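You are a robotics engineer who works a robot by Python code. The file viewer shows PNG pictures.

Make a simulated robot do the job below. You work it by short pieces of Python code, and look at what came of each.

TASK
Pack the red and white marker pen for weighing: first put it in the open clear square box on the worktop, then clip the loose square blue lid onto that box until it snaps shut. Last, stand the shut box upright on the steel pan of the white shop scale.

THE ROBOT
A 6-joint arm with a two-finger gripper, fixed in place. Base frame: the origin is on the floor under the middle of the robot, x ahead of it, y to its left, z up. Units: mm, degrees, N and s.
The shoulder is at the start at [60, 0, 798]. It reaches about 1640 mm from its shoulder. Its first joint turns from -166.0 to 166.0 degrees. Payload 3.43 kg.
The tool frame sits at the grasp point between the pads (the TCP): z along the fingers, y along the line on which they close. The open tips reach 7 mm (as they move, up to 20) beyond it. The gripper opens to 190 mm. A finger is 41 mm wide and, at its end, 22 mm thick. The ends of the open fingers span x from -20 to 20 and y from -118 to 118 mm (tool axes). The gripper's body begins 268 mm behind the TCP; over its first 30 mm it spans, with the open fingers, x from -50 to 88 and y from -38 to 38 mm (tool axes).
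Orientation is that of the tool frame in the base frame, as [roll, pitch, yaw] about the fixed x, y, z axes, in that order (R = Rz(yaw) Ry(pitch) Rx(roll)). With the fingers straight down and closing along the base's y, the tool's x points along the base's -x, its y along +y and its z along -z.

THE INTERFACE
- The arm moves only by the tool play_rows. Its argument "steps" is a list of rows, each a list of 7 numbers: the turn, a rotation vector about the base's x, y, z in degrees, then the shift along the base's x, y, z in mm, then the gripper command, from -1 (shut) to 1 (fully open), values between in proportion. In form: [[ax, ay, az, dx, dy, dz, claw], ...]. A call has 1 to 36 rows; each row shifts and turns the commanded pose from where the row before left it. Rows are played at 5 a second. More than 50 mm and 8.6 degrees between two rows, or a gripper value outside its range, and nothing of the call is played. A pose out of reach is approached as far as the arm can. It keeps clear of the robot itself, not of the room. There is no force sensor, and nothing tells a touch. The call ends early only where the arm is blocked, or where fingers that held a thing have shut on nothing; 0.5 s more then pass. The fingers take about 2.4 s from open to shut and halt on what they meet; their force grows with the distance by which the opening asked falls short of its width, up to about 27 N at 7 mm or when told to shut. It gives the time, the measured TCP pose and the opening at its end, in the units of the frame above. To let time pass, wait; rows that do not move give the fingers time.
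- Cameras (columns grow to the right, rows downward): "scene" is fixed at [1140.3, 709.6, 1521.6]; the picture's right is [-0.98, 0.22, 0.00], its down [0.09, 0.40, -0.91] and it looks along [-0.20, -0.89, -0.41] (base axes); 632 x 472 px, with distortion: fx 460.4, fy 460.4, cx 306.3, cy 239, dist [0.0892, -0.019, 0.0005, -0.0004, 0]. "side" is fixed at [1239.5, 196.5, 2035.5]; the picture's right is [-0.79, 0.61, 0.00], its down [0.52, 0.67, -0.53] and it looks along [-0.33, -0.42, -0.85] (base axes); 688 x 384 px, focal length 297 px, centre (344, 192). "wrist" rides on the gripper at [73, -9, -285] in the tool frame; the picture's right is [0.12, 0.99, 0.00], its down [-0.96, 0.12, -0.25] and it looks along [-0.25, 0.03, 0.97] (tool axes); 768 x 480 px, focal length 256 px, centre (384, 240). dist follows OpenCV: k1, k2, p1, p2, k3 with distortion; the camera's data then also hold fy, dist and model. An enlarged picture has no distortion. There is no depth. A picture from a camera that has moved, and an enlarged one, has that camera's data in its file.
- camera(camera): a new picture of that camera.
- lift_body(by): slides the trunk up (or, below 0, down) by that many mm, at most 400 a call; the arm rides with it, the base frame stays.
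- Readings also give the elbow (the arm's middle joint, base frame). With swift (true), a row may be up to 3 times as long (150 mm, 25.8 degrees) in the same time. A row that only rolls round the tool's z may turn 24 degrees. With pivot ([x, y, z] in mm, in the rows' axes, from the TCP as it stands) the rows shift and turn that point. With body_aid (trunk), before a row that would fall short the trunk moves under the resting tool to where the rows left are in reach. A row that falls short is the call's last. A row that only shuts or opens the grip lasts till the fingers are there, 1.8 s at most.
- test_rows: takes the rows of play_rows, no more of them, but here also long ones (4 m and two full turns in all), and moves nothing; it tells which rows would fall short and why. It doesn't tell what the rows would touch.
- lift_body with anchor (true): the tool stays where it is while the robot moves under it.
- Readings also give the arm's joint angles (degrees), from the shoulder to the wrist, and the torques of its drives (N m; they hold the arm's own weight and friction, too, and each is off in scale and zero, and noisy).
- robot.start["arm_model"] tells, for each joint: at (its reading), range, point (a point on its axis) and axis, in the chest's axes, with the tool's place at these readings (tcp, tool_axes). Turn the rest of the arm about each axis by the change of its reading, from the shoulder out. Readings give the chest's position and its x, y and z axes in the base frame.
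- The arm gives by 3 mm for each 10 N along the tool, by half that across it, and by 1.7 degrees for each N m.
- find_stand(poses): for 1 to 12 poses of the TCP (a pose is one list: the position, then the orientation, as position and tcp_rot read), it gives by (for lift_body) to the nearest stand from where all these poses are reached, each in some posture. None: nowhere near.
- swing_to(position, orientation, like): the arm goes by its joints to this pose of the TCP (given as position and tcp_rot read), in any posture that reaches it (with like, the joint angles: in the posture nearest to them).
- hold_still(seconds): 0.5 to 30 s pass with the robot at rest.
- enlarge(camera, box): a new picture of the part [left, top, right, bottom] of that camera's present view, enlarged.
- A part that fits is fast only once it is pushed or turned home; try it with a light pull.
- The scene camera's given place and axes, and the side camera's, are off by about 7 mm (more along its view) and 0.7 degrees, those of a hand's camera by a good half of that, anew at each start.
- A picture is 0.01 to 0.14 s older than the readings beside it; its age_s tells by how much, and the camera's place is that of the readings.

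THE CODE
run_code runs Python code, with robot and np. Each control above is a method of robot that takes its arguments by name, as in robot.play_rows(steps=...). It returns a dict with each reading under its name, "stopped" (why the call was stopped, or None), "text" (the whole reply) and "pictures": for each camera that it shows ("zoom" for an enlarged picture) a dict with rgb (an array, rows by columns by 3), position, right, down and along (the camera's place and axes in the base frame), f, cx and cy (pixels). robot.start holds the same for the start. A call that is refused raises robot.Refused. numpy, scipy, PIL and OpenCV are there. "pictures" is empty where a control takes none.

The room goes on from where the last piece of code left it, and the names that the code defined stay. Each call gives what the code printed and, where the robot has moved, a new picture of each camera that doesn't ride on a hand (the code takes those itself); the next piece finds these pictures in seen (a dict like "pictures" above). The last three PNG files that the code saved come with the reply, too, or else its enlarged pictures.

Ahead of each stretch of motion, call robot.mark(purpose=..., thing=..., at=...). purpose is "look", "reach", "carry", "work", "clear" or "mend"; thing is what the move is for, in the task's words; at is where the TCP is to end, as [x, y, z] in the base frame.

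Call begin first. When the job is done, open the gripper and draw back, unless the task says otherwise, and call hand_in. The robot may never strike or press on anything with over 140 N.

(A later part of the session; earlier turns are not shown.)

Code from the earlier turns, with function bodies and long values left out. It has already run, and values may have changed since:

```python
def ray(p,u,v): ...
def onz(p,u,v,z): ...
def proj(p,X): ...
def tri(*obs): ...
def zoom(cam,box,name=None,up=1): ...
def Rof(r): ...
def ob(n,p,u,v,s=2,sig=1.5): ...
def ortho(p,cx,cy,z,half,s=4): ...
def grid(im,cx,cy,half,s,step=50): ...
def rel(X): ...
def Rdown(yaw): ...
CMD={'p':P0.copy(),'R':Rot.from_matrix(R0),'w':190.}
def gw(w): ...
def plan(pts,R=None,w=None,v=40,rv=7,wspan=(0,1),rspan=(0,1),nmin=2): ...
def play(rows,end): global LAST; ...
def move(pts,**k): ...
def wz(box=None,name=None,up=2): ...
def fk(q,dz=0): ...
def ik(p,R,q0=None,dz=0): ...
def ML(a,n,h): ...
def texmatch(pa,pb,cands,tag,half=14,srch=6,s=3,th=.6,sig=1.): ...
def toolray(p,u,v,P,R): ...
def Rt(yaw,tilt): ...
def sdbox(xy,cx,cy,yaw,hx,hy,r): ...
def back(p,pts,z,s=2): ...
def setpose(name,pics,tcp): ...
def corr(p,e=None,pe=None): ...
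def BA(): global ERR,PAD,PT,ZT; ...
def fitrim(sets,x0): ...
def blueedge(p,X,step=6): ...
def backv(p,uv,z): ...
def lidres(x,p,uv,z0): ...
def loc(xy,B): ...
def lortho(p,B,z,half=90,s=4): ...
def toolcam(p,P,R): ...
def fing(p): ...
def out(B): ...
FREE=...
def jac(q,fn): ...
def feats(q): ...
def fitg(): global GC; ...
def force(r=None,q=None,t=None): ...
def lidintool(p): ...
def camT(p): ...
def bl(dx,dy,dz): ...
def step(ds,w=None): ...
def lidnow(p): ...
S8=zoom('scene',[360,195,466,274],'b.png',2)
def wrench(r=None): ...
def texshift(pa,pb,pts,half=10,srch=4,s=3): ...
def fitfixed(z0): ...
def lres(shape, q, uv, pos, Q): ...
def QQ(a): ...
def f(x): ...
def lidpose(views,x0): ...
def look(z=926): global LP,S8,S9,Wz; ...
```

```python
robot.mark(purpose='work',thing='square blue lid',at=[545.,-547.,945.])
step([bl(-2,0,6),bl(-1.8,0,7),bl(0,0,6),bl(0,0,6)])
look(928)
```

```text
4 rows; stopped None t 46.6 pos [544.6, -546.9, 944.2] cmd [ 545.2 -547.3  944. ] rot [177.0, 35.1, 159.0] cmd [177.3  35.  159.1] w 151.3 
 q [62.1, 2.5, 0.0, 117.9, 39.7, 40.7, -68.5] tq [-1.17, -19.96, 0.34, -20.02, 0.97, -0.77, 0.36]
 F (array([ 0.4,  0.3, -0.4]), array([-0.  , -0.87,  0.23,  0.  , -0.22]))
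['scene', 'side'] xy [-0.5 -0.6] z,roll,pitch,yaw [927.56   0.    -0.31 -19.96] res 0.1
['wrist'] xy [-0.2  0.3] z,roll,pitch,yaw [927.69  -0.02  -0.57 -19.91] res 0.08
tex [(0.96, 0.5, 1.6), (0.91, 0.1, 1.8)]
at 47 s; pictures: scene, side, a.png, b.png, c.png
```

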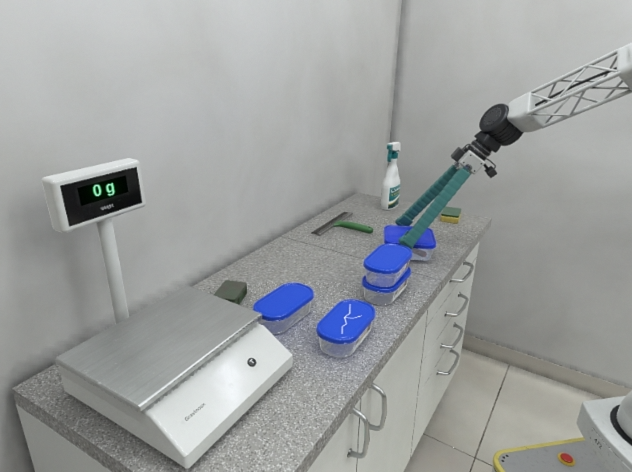

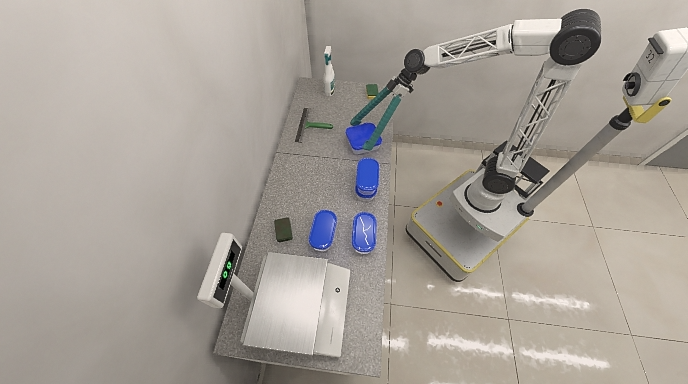

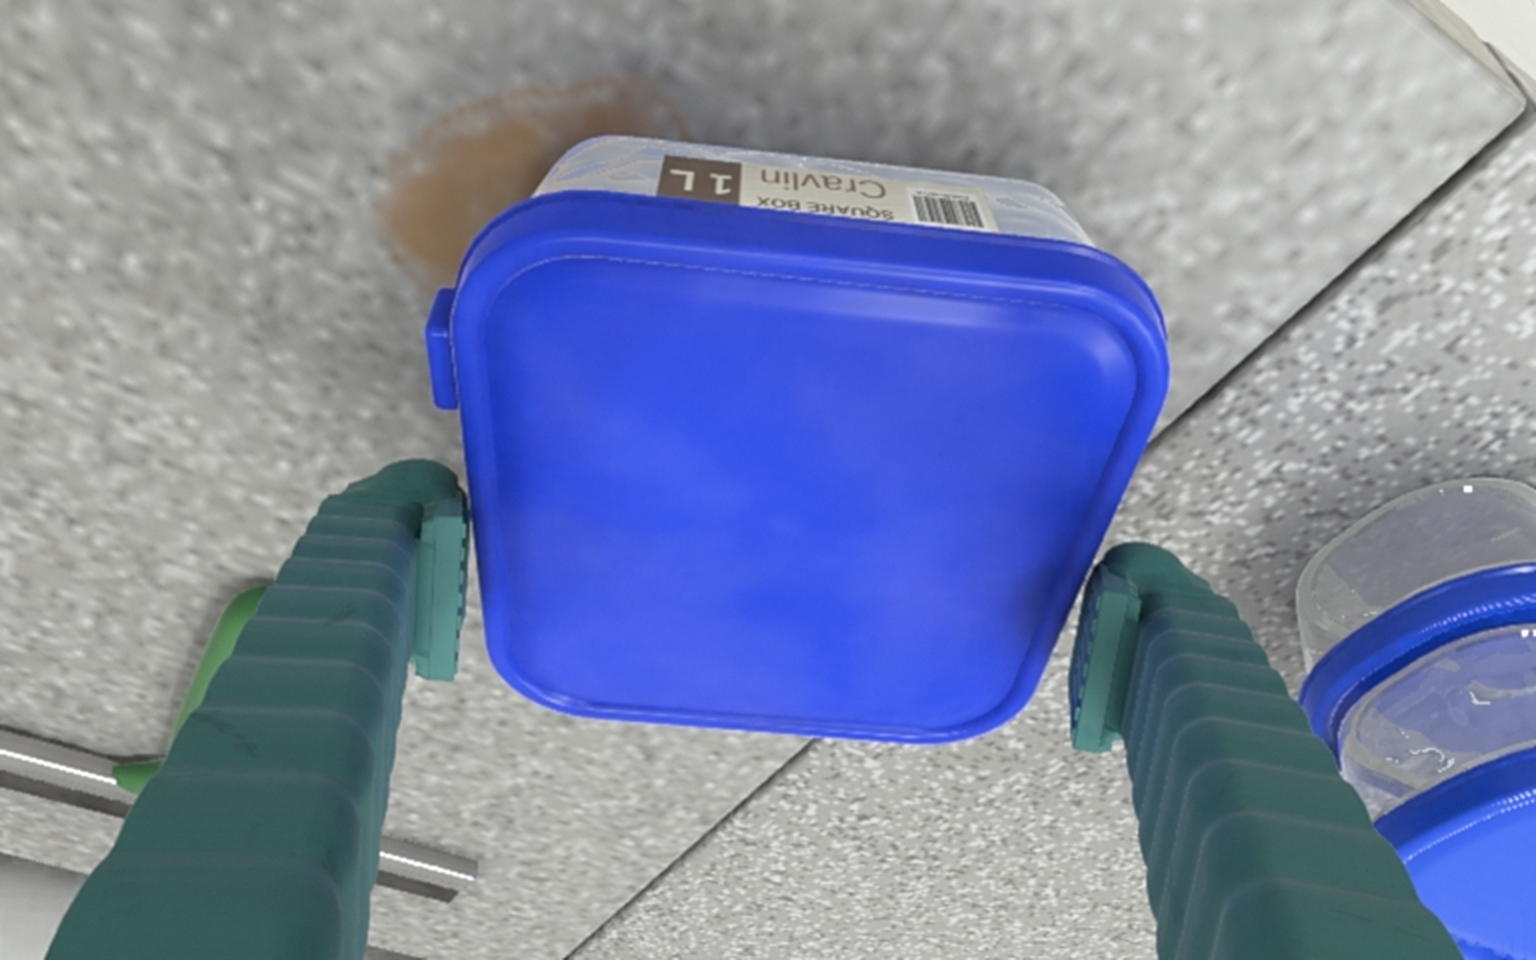

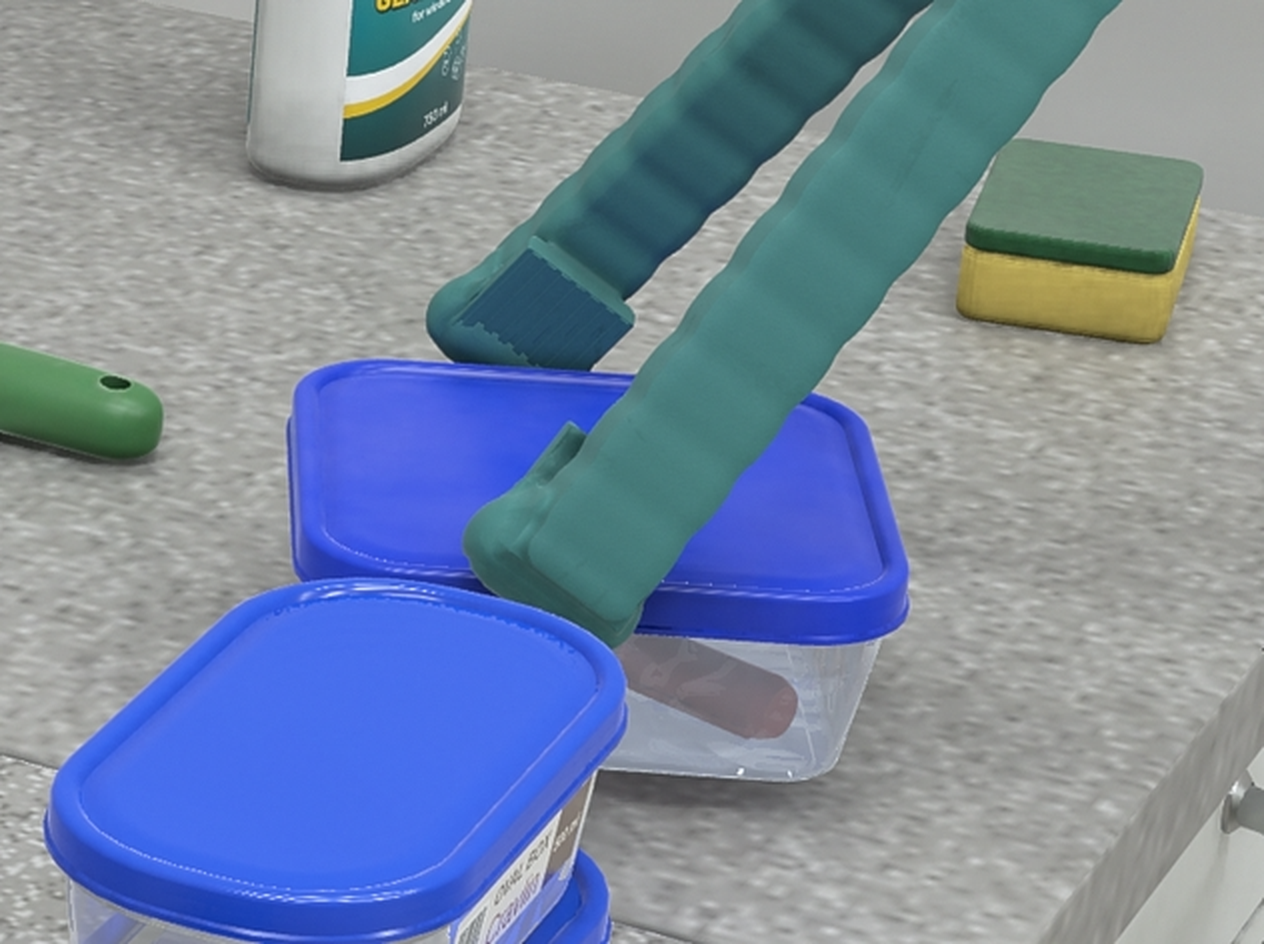

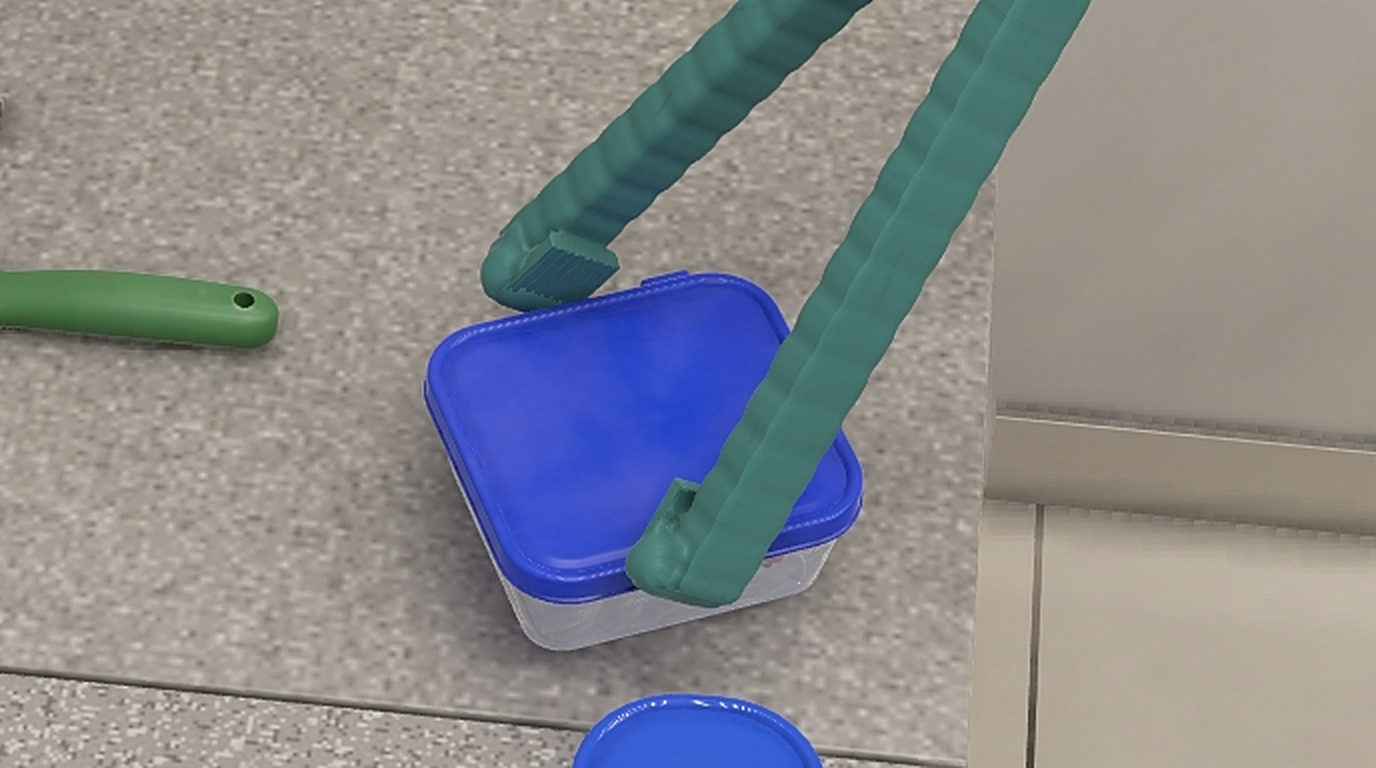

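```python
PAN=np.mean([PT[a] for a in ('p1','p2','p3','p4')],0)
T=PAN+bl(17.3,-1.5,0);T[2]=1062
rows,P,end=plan([CMD['p']+[5,0,150],np.r_[(CMD['p'][:2]*.75+T[:2]*.25),1100],T+[-25,-15,38],T],v=38)
for p_ in P[1:]: print(p_.round(),end=' ')
t=robot.test_rows(steps=rows+[[0,0,0,0,0,-30,gw(140)]])['text'];print(len(rows),t,ik(T,CMD['R']))
if 'every row' in t:
    robot.mark(purpose='carry',thing='shut clear square box',at=[float(T[0]),float(T[1]),1035.])
    play(rows,end);print(force())
    Wp=wz(None,'a.png')
    S8=zoom('scene',[30,150,350,390],'b.png',2);S8['cam']='scene'
    S9=zoom('side',[180,220,440,370],'c.png',2);S9['cam']='side'
```

```text
[ 545. -547.  947.] [ 546. -547.  956.] [ 547. -547.  971.] [ 549. -546.  992.] [ 554. -543. 1016.] [ 564. -538. 1044.] [ 580. -528. 1071.] [ 605. -512. 1090.] [ 636. -492. 1097.] [ 668. -472. 1098.] [ 700. -452. 1098.] [ 732. -431. 1099.] [ 764. -411. 1099.] [ 796. -391. 1099.] [ 828. -371. 1100.] [ 860. -351. 1100.] [ 892. -331. 1100.] [ 924. -311. 1100.] [ 956. -291. 1100.] [ 989. -271. 1100.] [1021. -251. 1100.] [1053. -231. 1099.] [1085. -211. 1098.] [1116. -191. 1096.] [1147. -172. 1094.] [1175. -155. 1091.] [1200. -139. 1087.] [1221. -126. 1082.] [1238. -116. 1076.] [1249. -109. 1070.] [1255. -105. 1064.] [1257. -104. 1062.] 32 every row is in reach (array([ 2.2, 36.4, -0. , 52.1, -9.5, 57.6, 20.5]), 0.0)
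32 rows; stopped None t 53.5 pos [1257.5, -101.5, 1062.6] cmd [1257.2 -103.7 1062. ] rot [177.1, 35.2, 159.0] cmd [177.3  35.  159.1] w 151.3 
 q [2.2, 36.2, 0.0, 52.2, -9.4, 57.4, 20.5] tq [-0.9, -55.68, 0.14, -22.71, -0.13, -1.87, 0.37]
(array([-0.5, -0.3, -0.9]), array([ 0.27, -1.05, -0.76,  0.13, -0.38]))
at 53 s; pictures: scene, side, a.png, b.png, c.png
```

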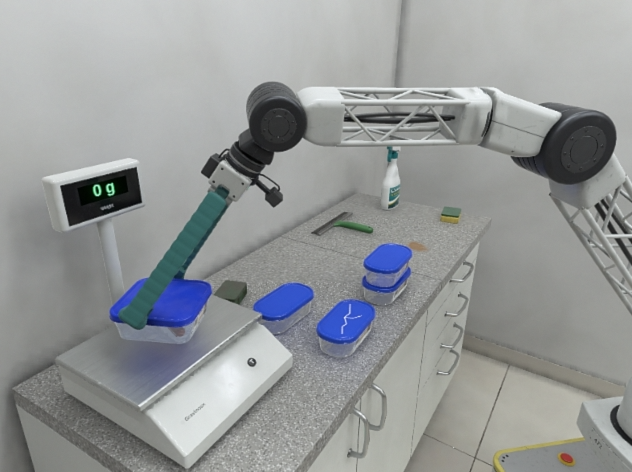

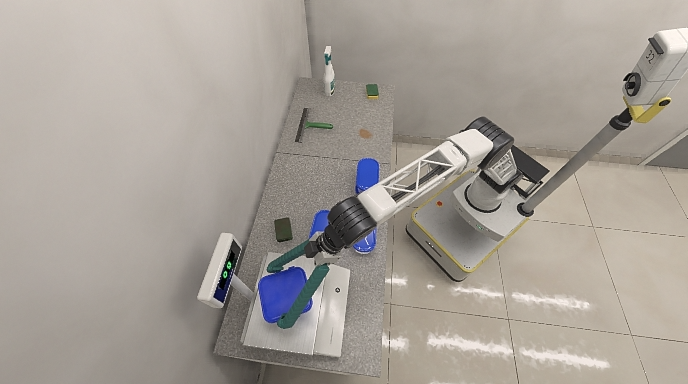

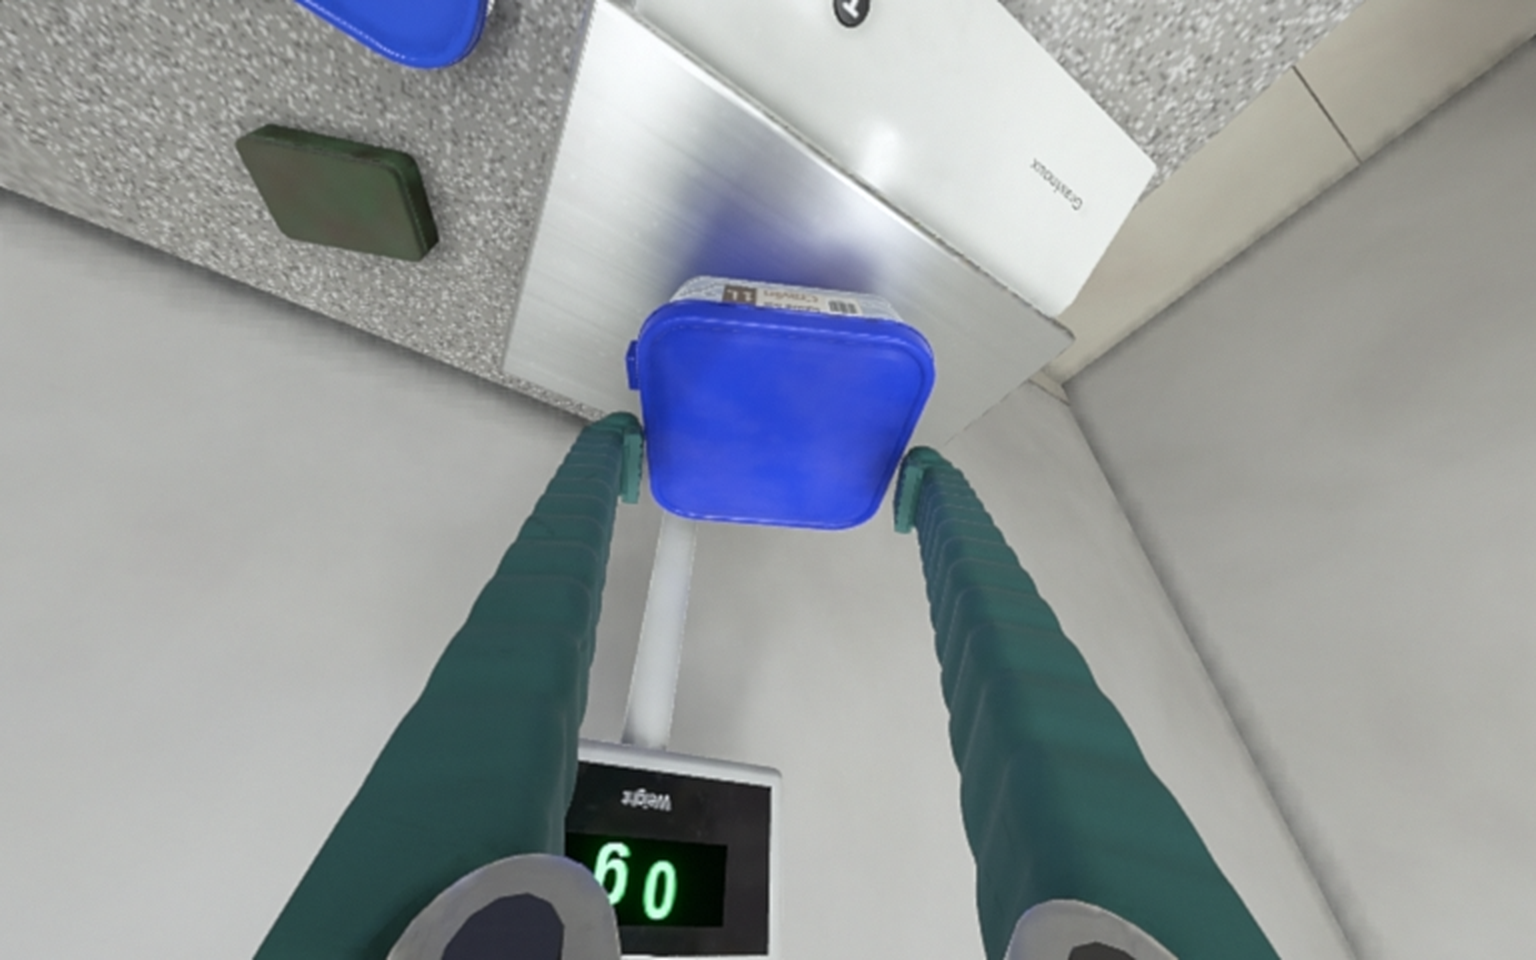

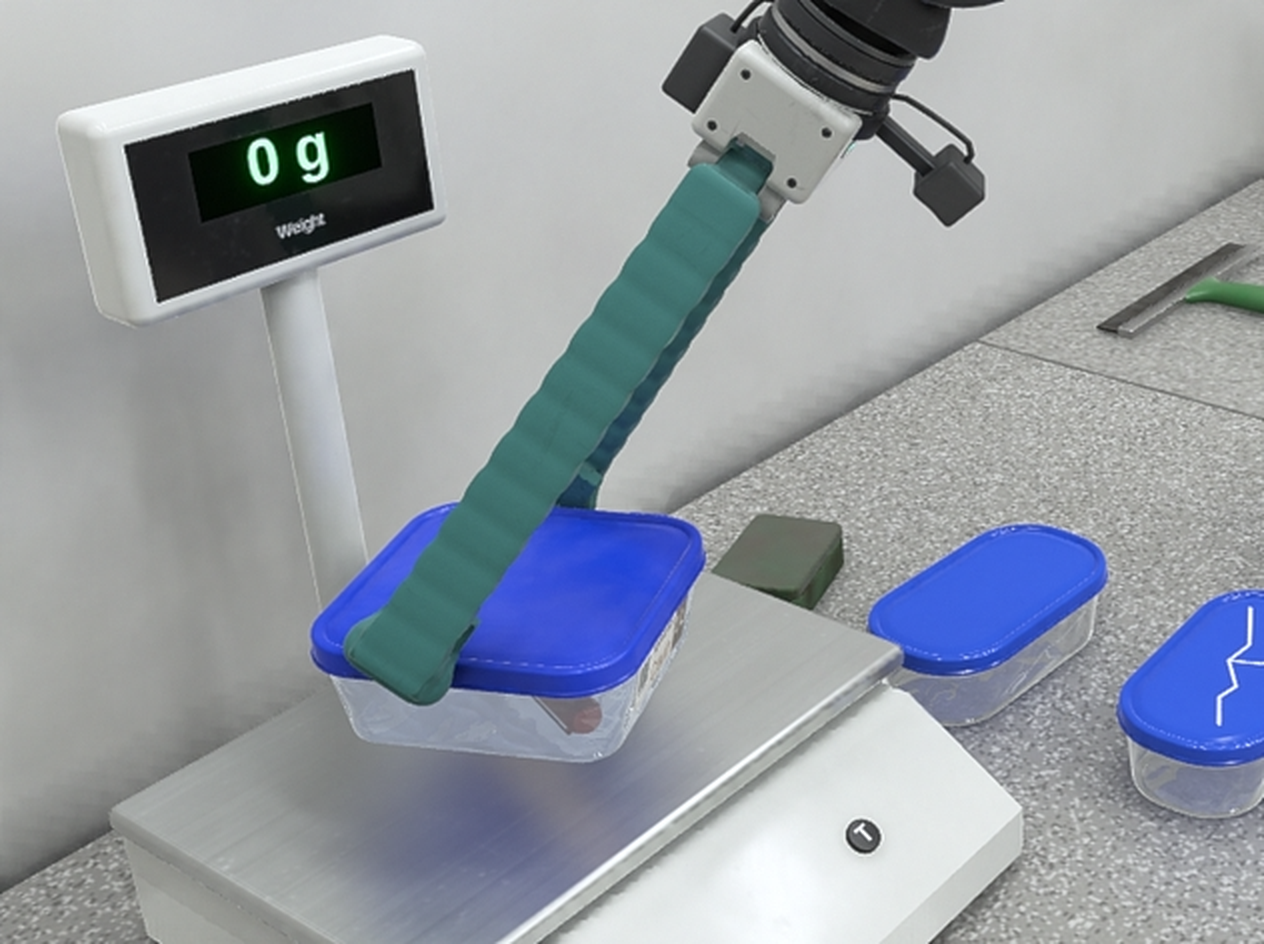

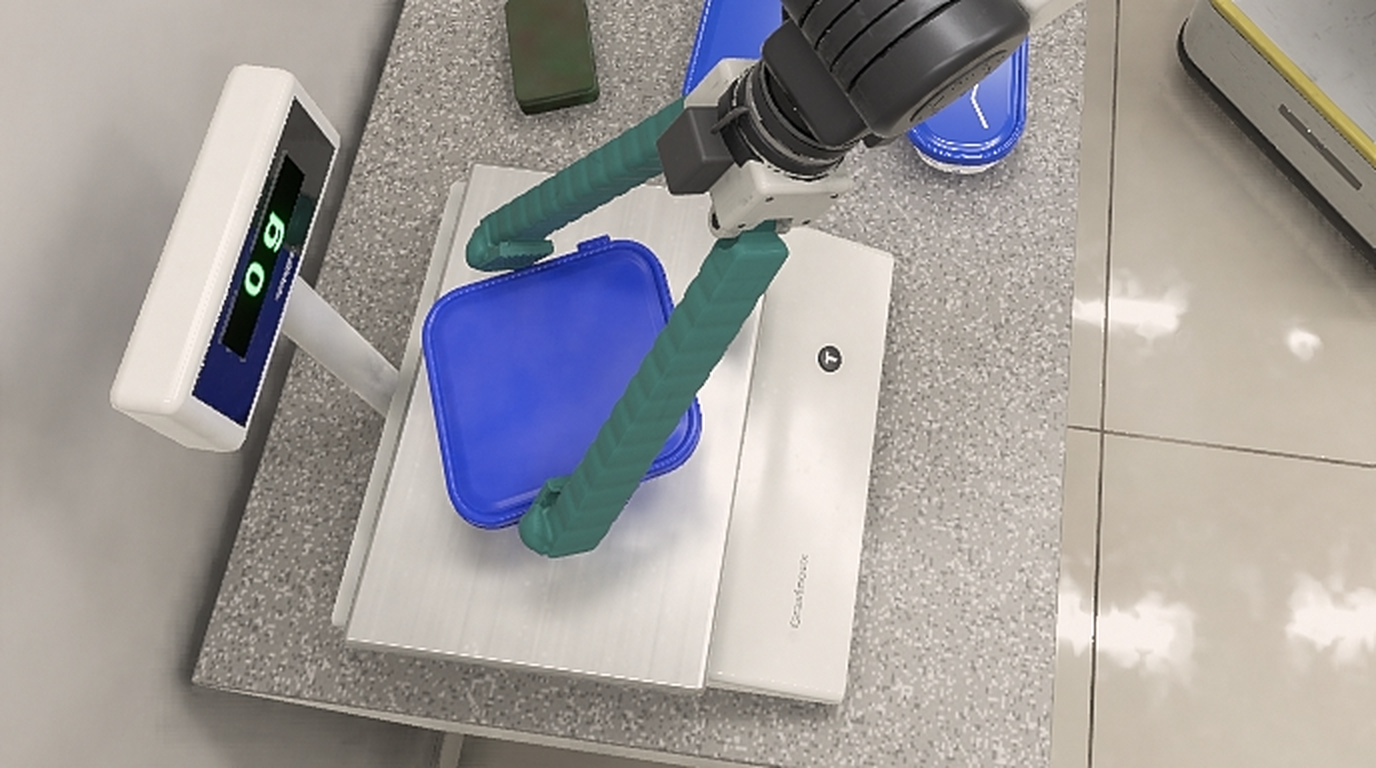

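```python
setpose('p',[Wp],LAST['position'])
ob('T',Wp,852,7,2,.7);ob('p1',Wp,503,371,2,1.2);ob('p3',Wp,1075,339,2,1.2)
BA()
PAN=np.mean([PT[a] for a in ('p1','p2','p3','p4')],0)
zt=PAN[2]+(932.6-ZT)-1.3;dz=zt-CMD['p'][2];print(PAN,zt)
if 1028<zt<1040:
    step([np.array([0,0,dz*a]) for a in (.2,.3,.25,.15,.07,.03)])
    S8=zoom('scene',[30,150,350,390],'b.png',2);S8['cam']='scene'
```

```text
pose 0 [ 0.12  0.05  0.05 -0.61  0.22 -0.07]
pose 1 [ 0.01 -0.01 -0.   -0.11  0.1  -0.1 ]
pose 2 [ 0.02 -0.01 -0.05  0.53  0.21  0.13]
pose 6 [-0.05  0.06  0.02  0.16 -0.51  0.33]
pose 7 [-0.04 -0.02  0.01  0.14  0.11  0.09]
pose 8 [ 0.04  0.    0.   -0.39 -0.04 -0.15]
pose 11 [ 0.02 -0.    0.    0.05  0.27  0.02]
pose 16 [-0.   -0.01 -0.    0.03  0.06 -0.07]
pose 17 [-0. -0.  0. -0.  0.  0.]
pose 20 [ 0.   -0.01 -0.02  0.14 -0.12  0.07]
pose 18 [0.02 0.01 0.01 0.21 0.64 0.06]
pose p [-0.01  0.01  0.01 -0.16  0.02 -0.02]
cost 20.66090296163802 n 464
scene [ 0.56 -0.23 -0.62 -0.14  2.74 -1.57] [0.1  0.09 0.09 2.34 2.66 2.56]
side [-0.16  0.37 -0.21  0.61  1.07 -1.99] [0.11 0.1  0.08 2.51 2.95 2.46]
wrist [-0.48 -0.01  0.21 -1.87  1.86 -4.82] [0.1  0.1  0.08 0.74 0.69 0.8 ]
pad [ 18.9  88.1 -33.8] ZT 869.2 0.6 pan [1242.5  -96.4  972. ]
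[1242.46604208  -96.3771575   972.03098122] 1034.1393280960654
6 rows; stopped None t 54.9 pos [1257.1, -101.9, 1038.0] cmd [1257.2 -103.7 1034.1] rot [177.2, 34.9, 159.0] cmd [177.3  35.  159.1] w 151.3 
 q [2.2, 36.2, 0.0, 55.0, -9.5, 55.2, 21.0] tq [-1.3, -47.68, 0.33, -17.26, 0.3, -0.79, 0.34]
 F (array([-1.7, -0.4,  6. ]), array([-0.13,  7.  ,  4.74,  0.55,  0.68]))
at 55 s; pictures: scene, side, b.png
```

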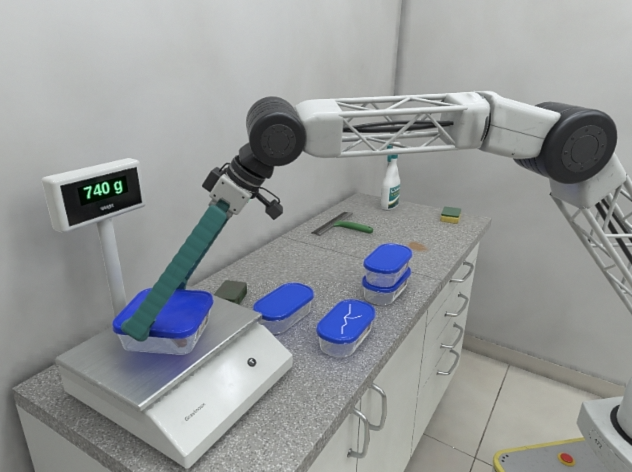

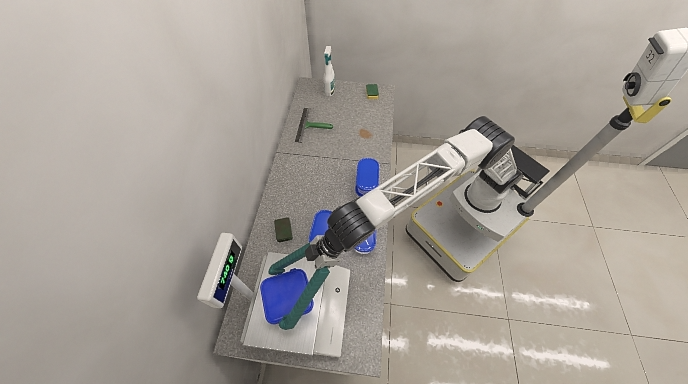

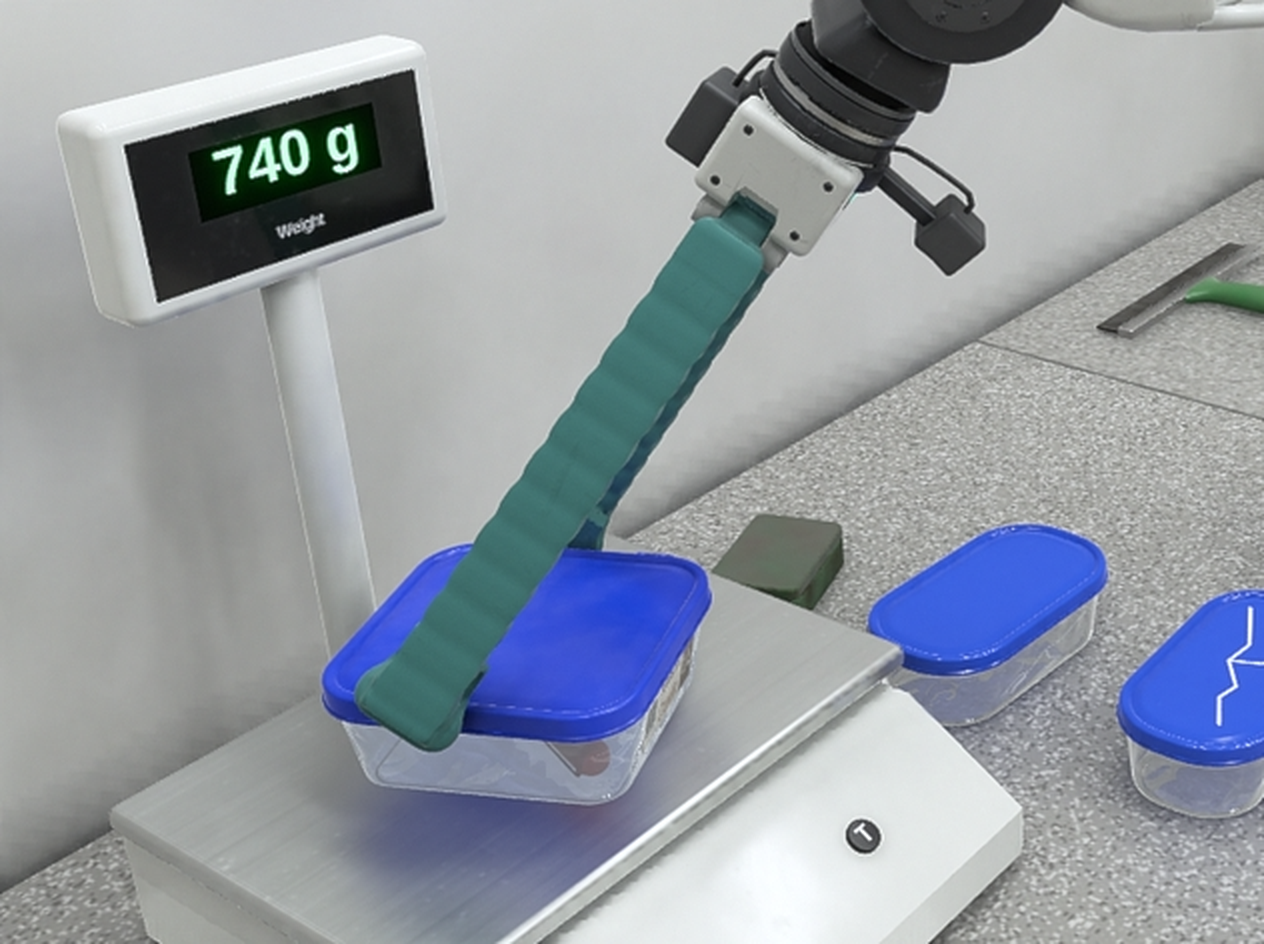

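```python
E=CMD['p']+bl(-130,0,160)
robot.mark(purpose='clear',thing='shut clear square box',at=[float(x) for x in E])
CMD['p']=CMD['p']+[0,0,2];CMD['w']=190
rows,P,end=plan([CMD['p']+bl(-25,0,70),E],v=38)
rows=[[0,0,0,0,0,2,gw(156)],[0,0,0,0,0,0,1]]+rows
t=robot.test_rows(steps=rows)['text'];print(t)
if 'every row' in t:
    play(rows,end)
    Wf=wz(None,'a.png');Wfz=wz([240,130,528,310])
    S8=zoom('scene',[30,150,350,390],'b.png',2);S8['cam']='scene'
    S10=zoom('scene',[105,280,221,367],'c.png',2);S10['cam']='scene'
    S9=zoom('side',[230,260,360,333]);S9['cam']='side'
    for v in ([Wfz],[S10,S9]):
        x=lidpose(v,[*PAN[:2],1021,0,0,-20]);print(x[:3]-PAN)
```

```text
every row is in reach
9 rows; stopped None t 57.8 pos [1139.7, -58.0, 1193.5] cmd [1135.   -59.4 1194.1] rot [177.1, 34.9, 158.9] cmd [177.3  35.  159.1] w 190.1 
 q [-0.6, 25.6, 0.0, 56.5, -10.4, 64.4, 22.3] tq [-0.72, -45.23, 0.21, -21.36, -0.16, -1.65, 0.32]
['wrist'] xy [516.1 660.3] z,roll,pitch,yaw [1020.1    -0.09    0.07  -19.84] res 0.07
[-2.49747784  1.50380683 48.0663043 ]
['scene', 'side'] xy [517.5 660.5] z,roll,pitch,yaw [1019.55    0.08    0.21  -19.97] res 0.15
[-1.10847524  1.2226658  47.5158267 ]
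at 58 s; pictures: scene, side, a.png, b.png, c.png
```

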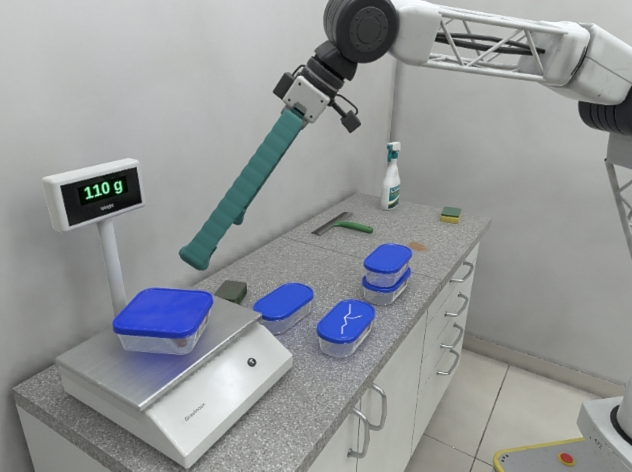

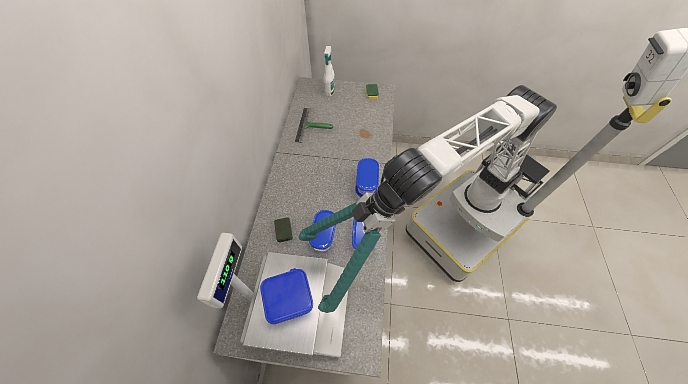

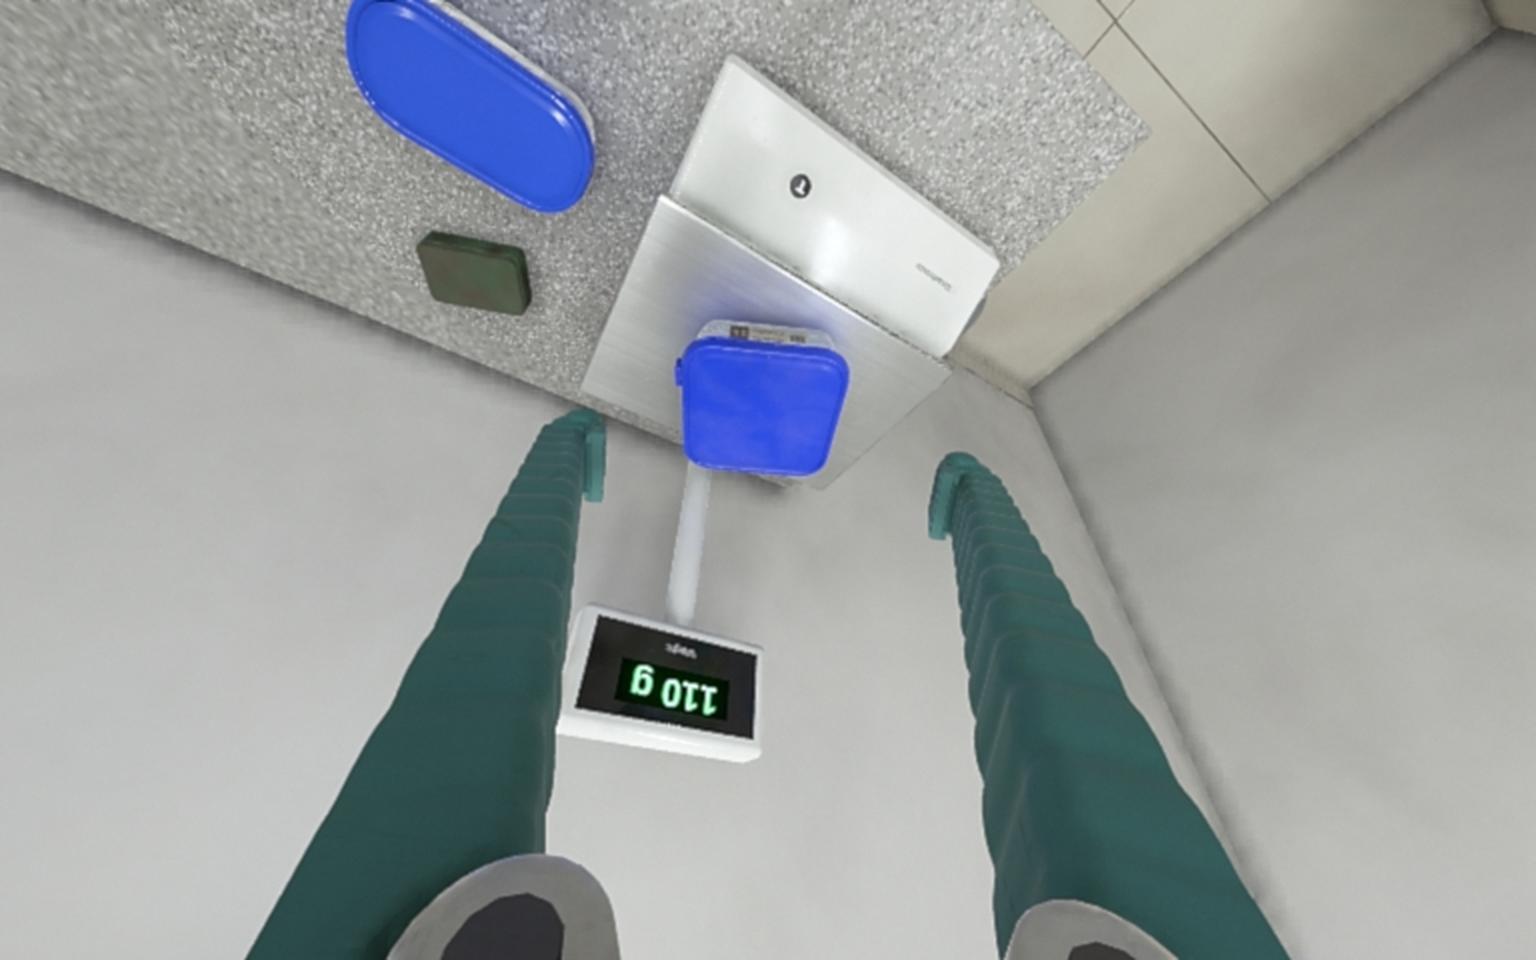

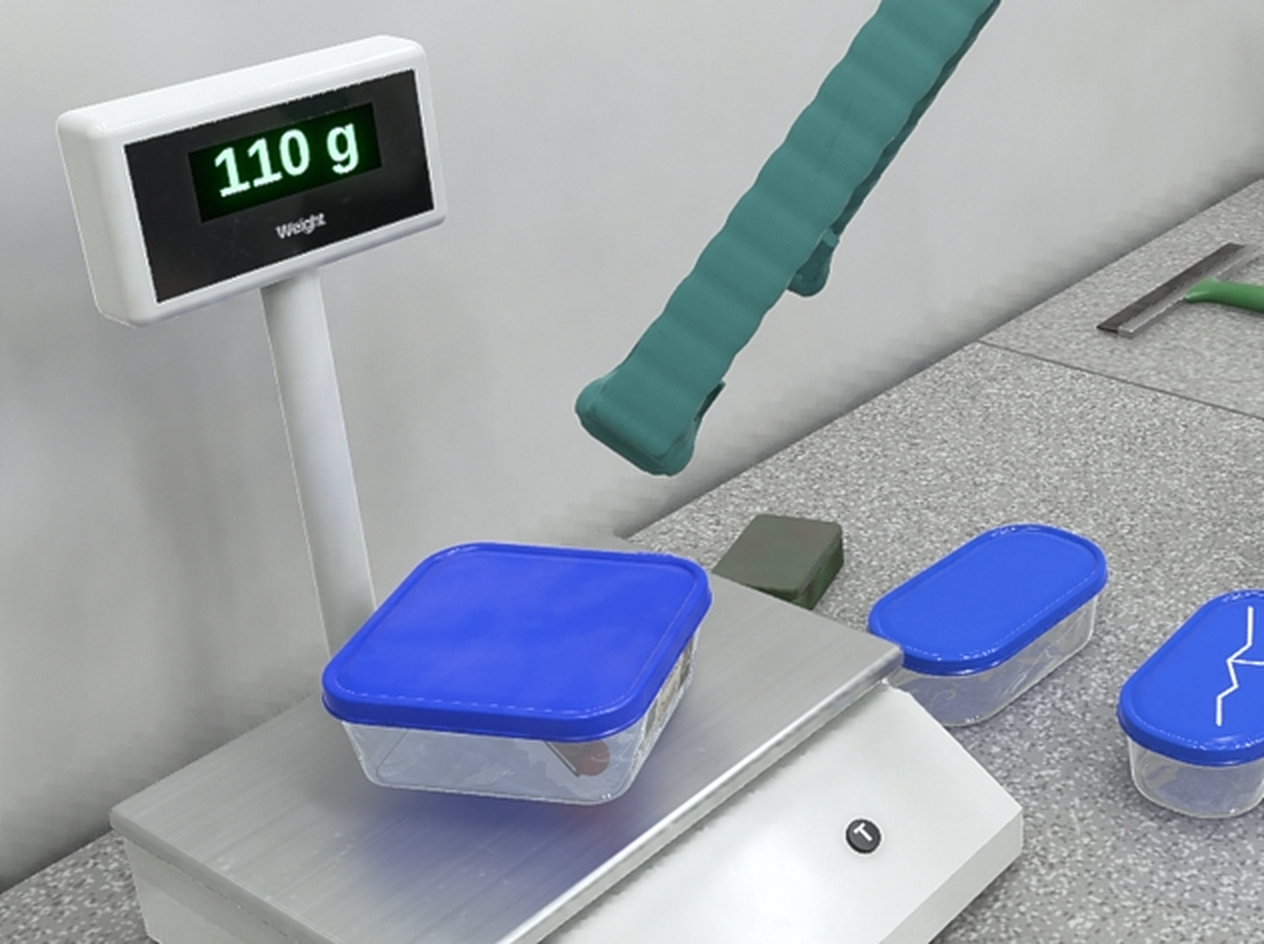

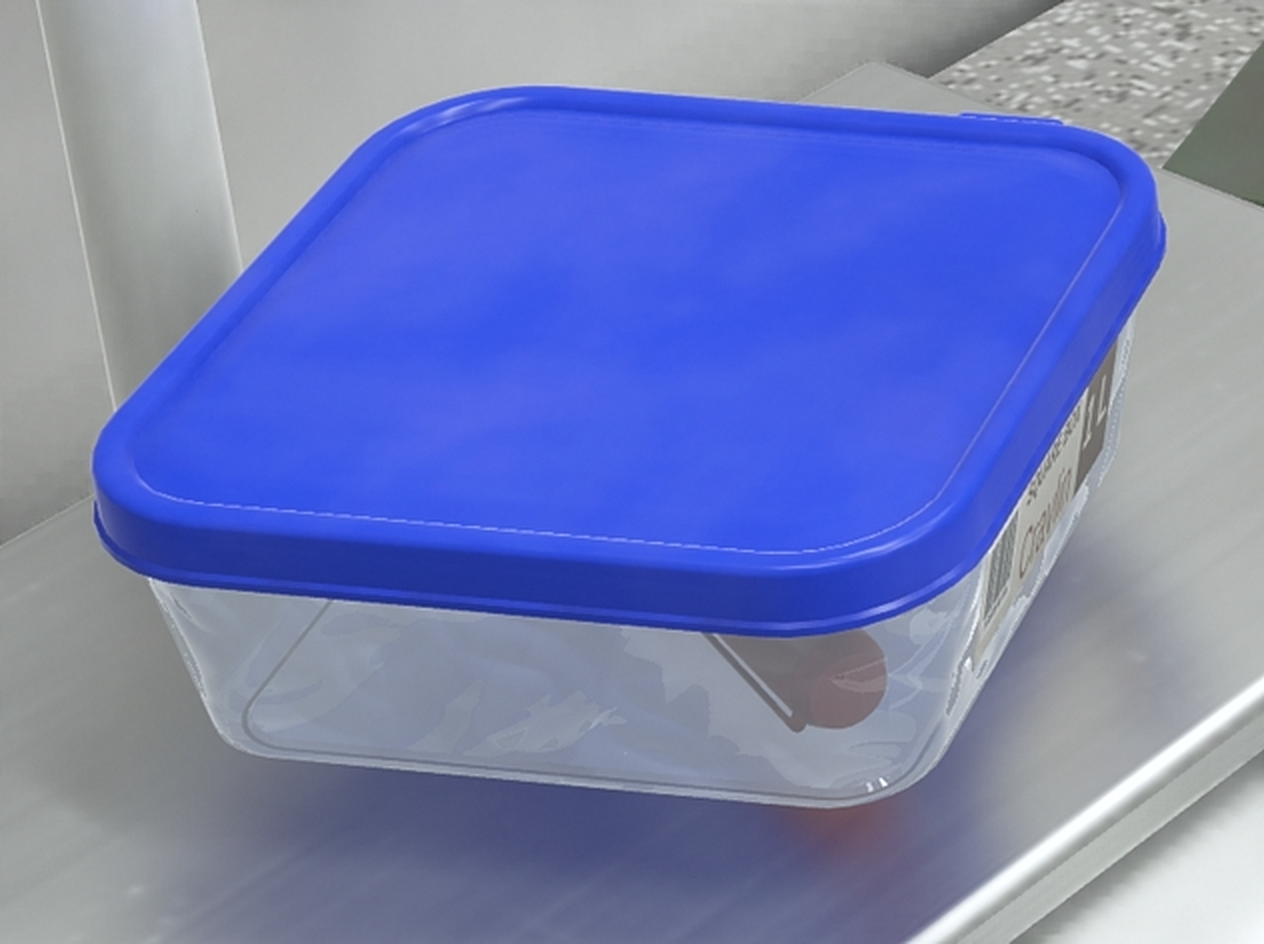

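Request:
hand_in()

```text
Handed in.
```

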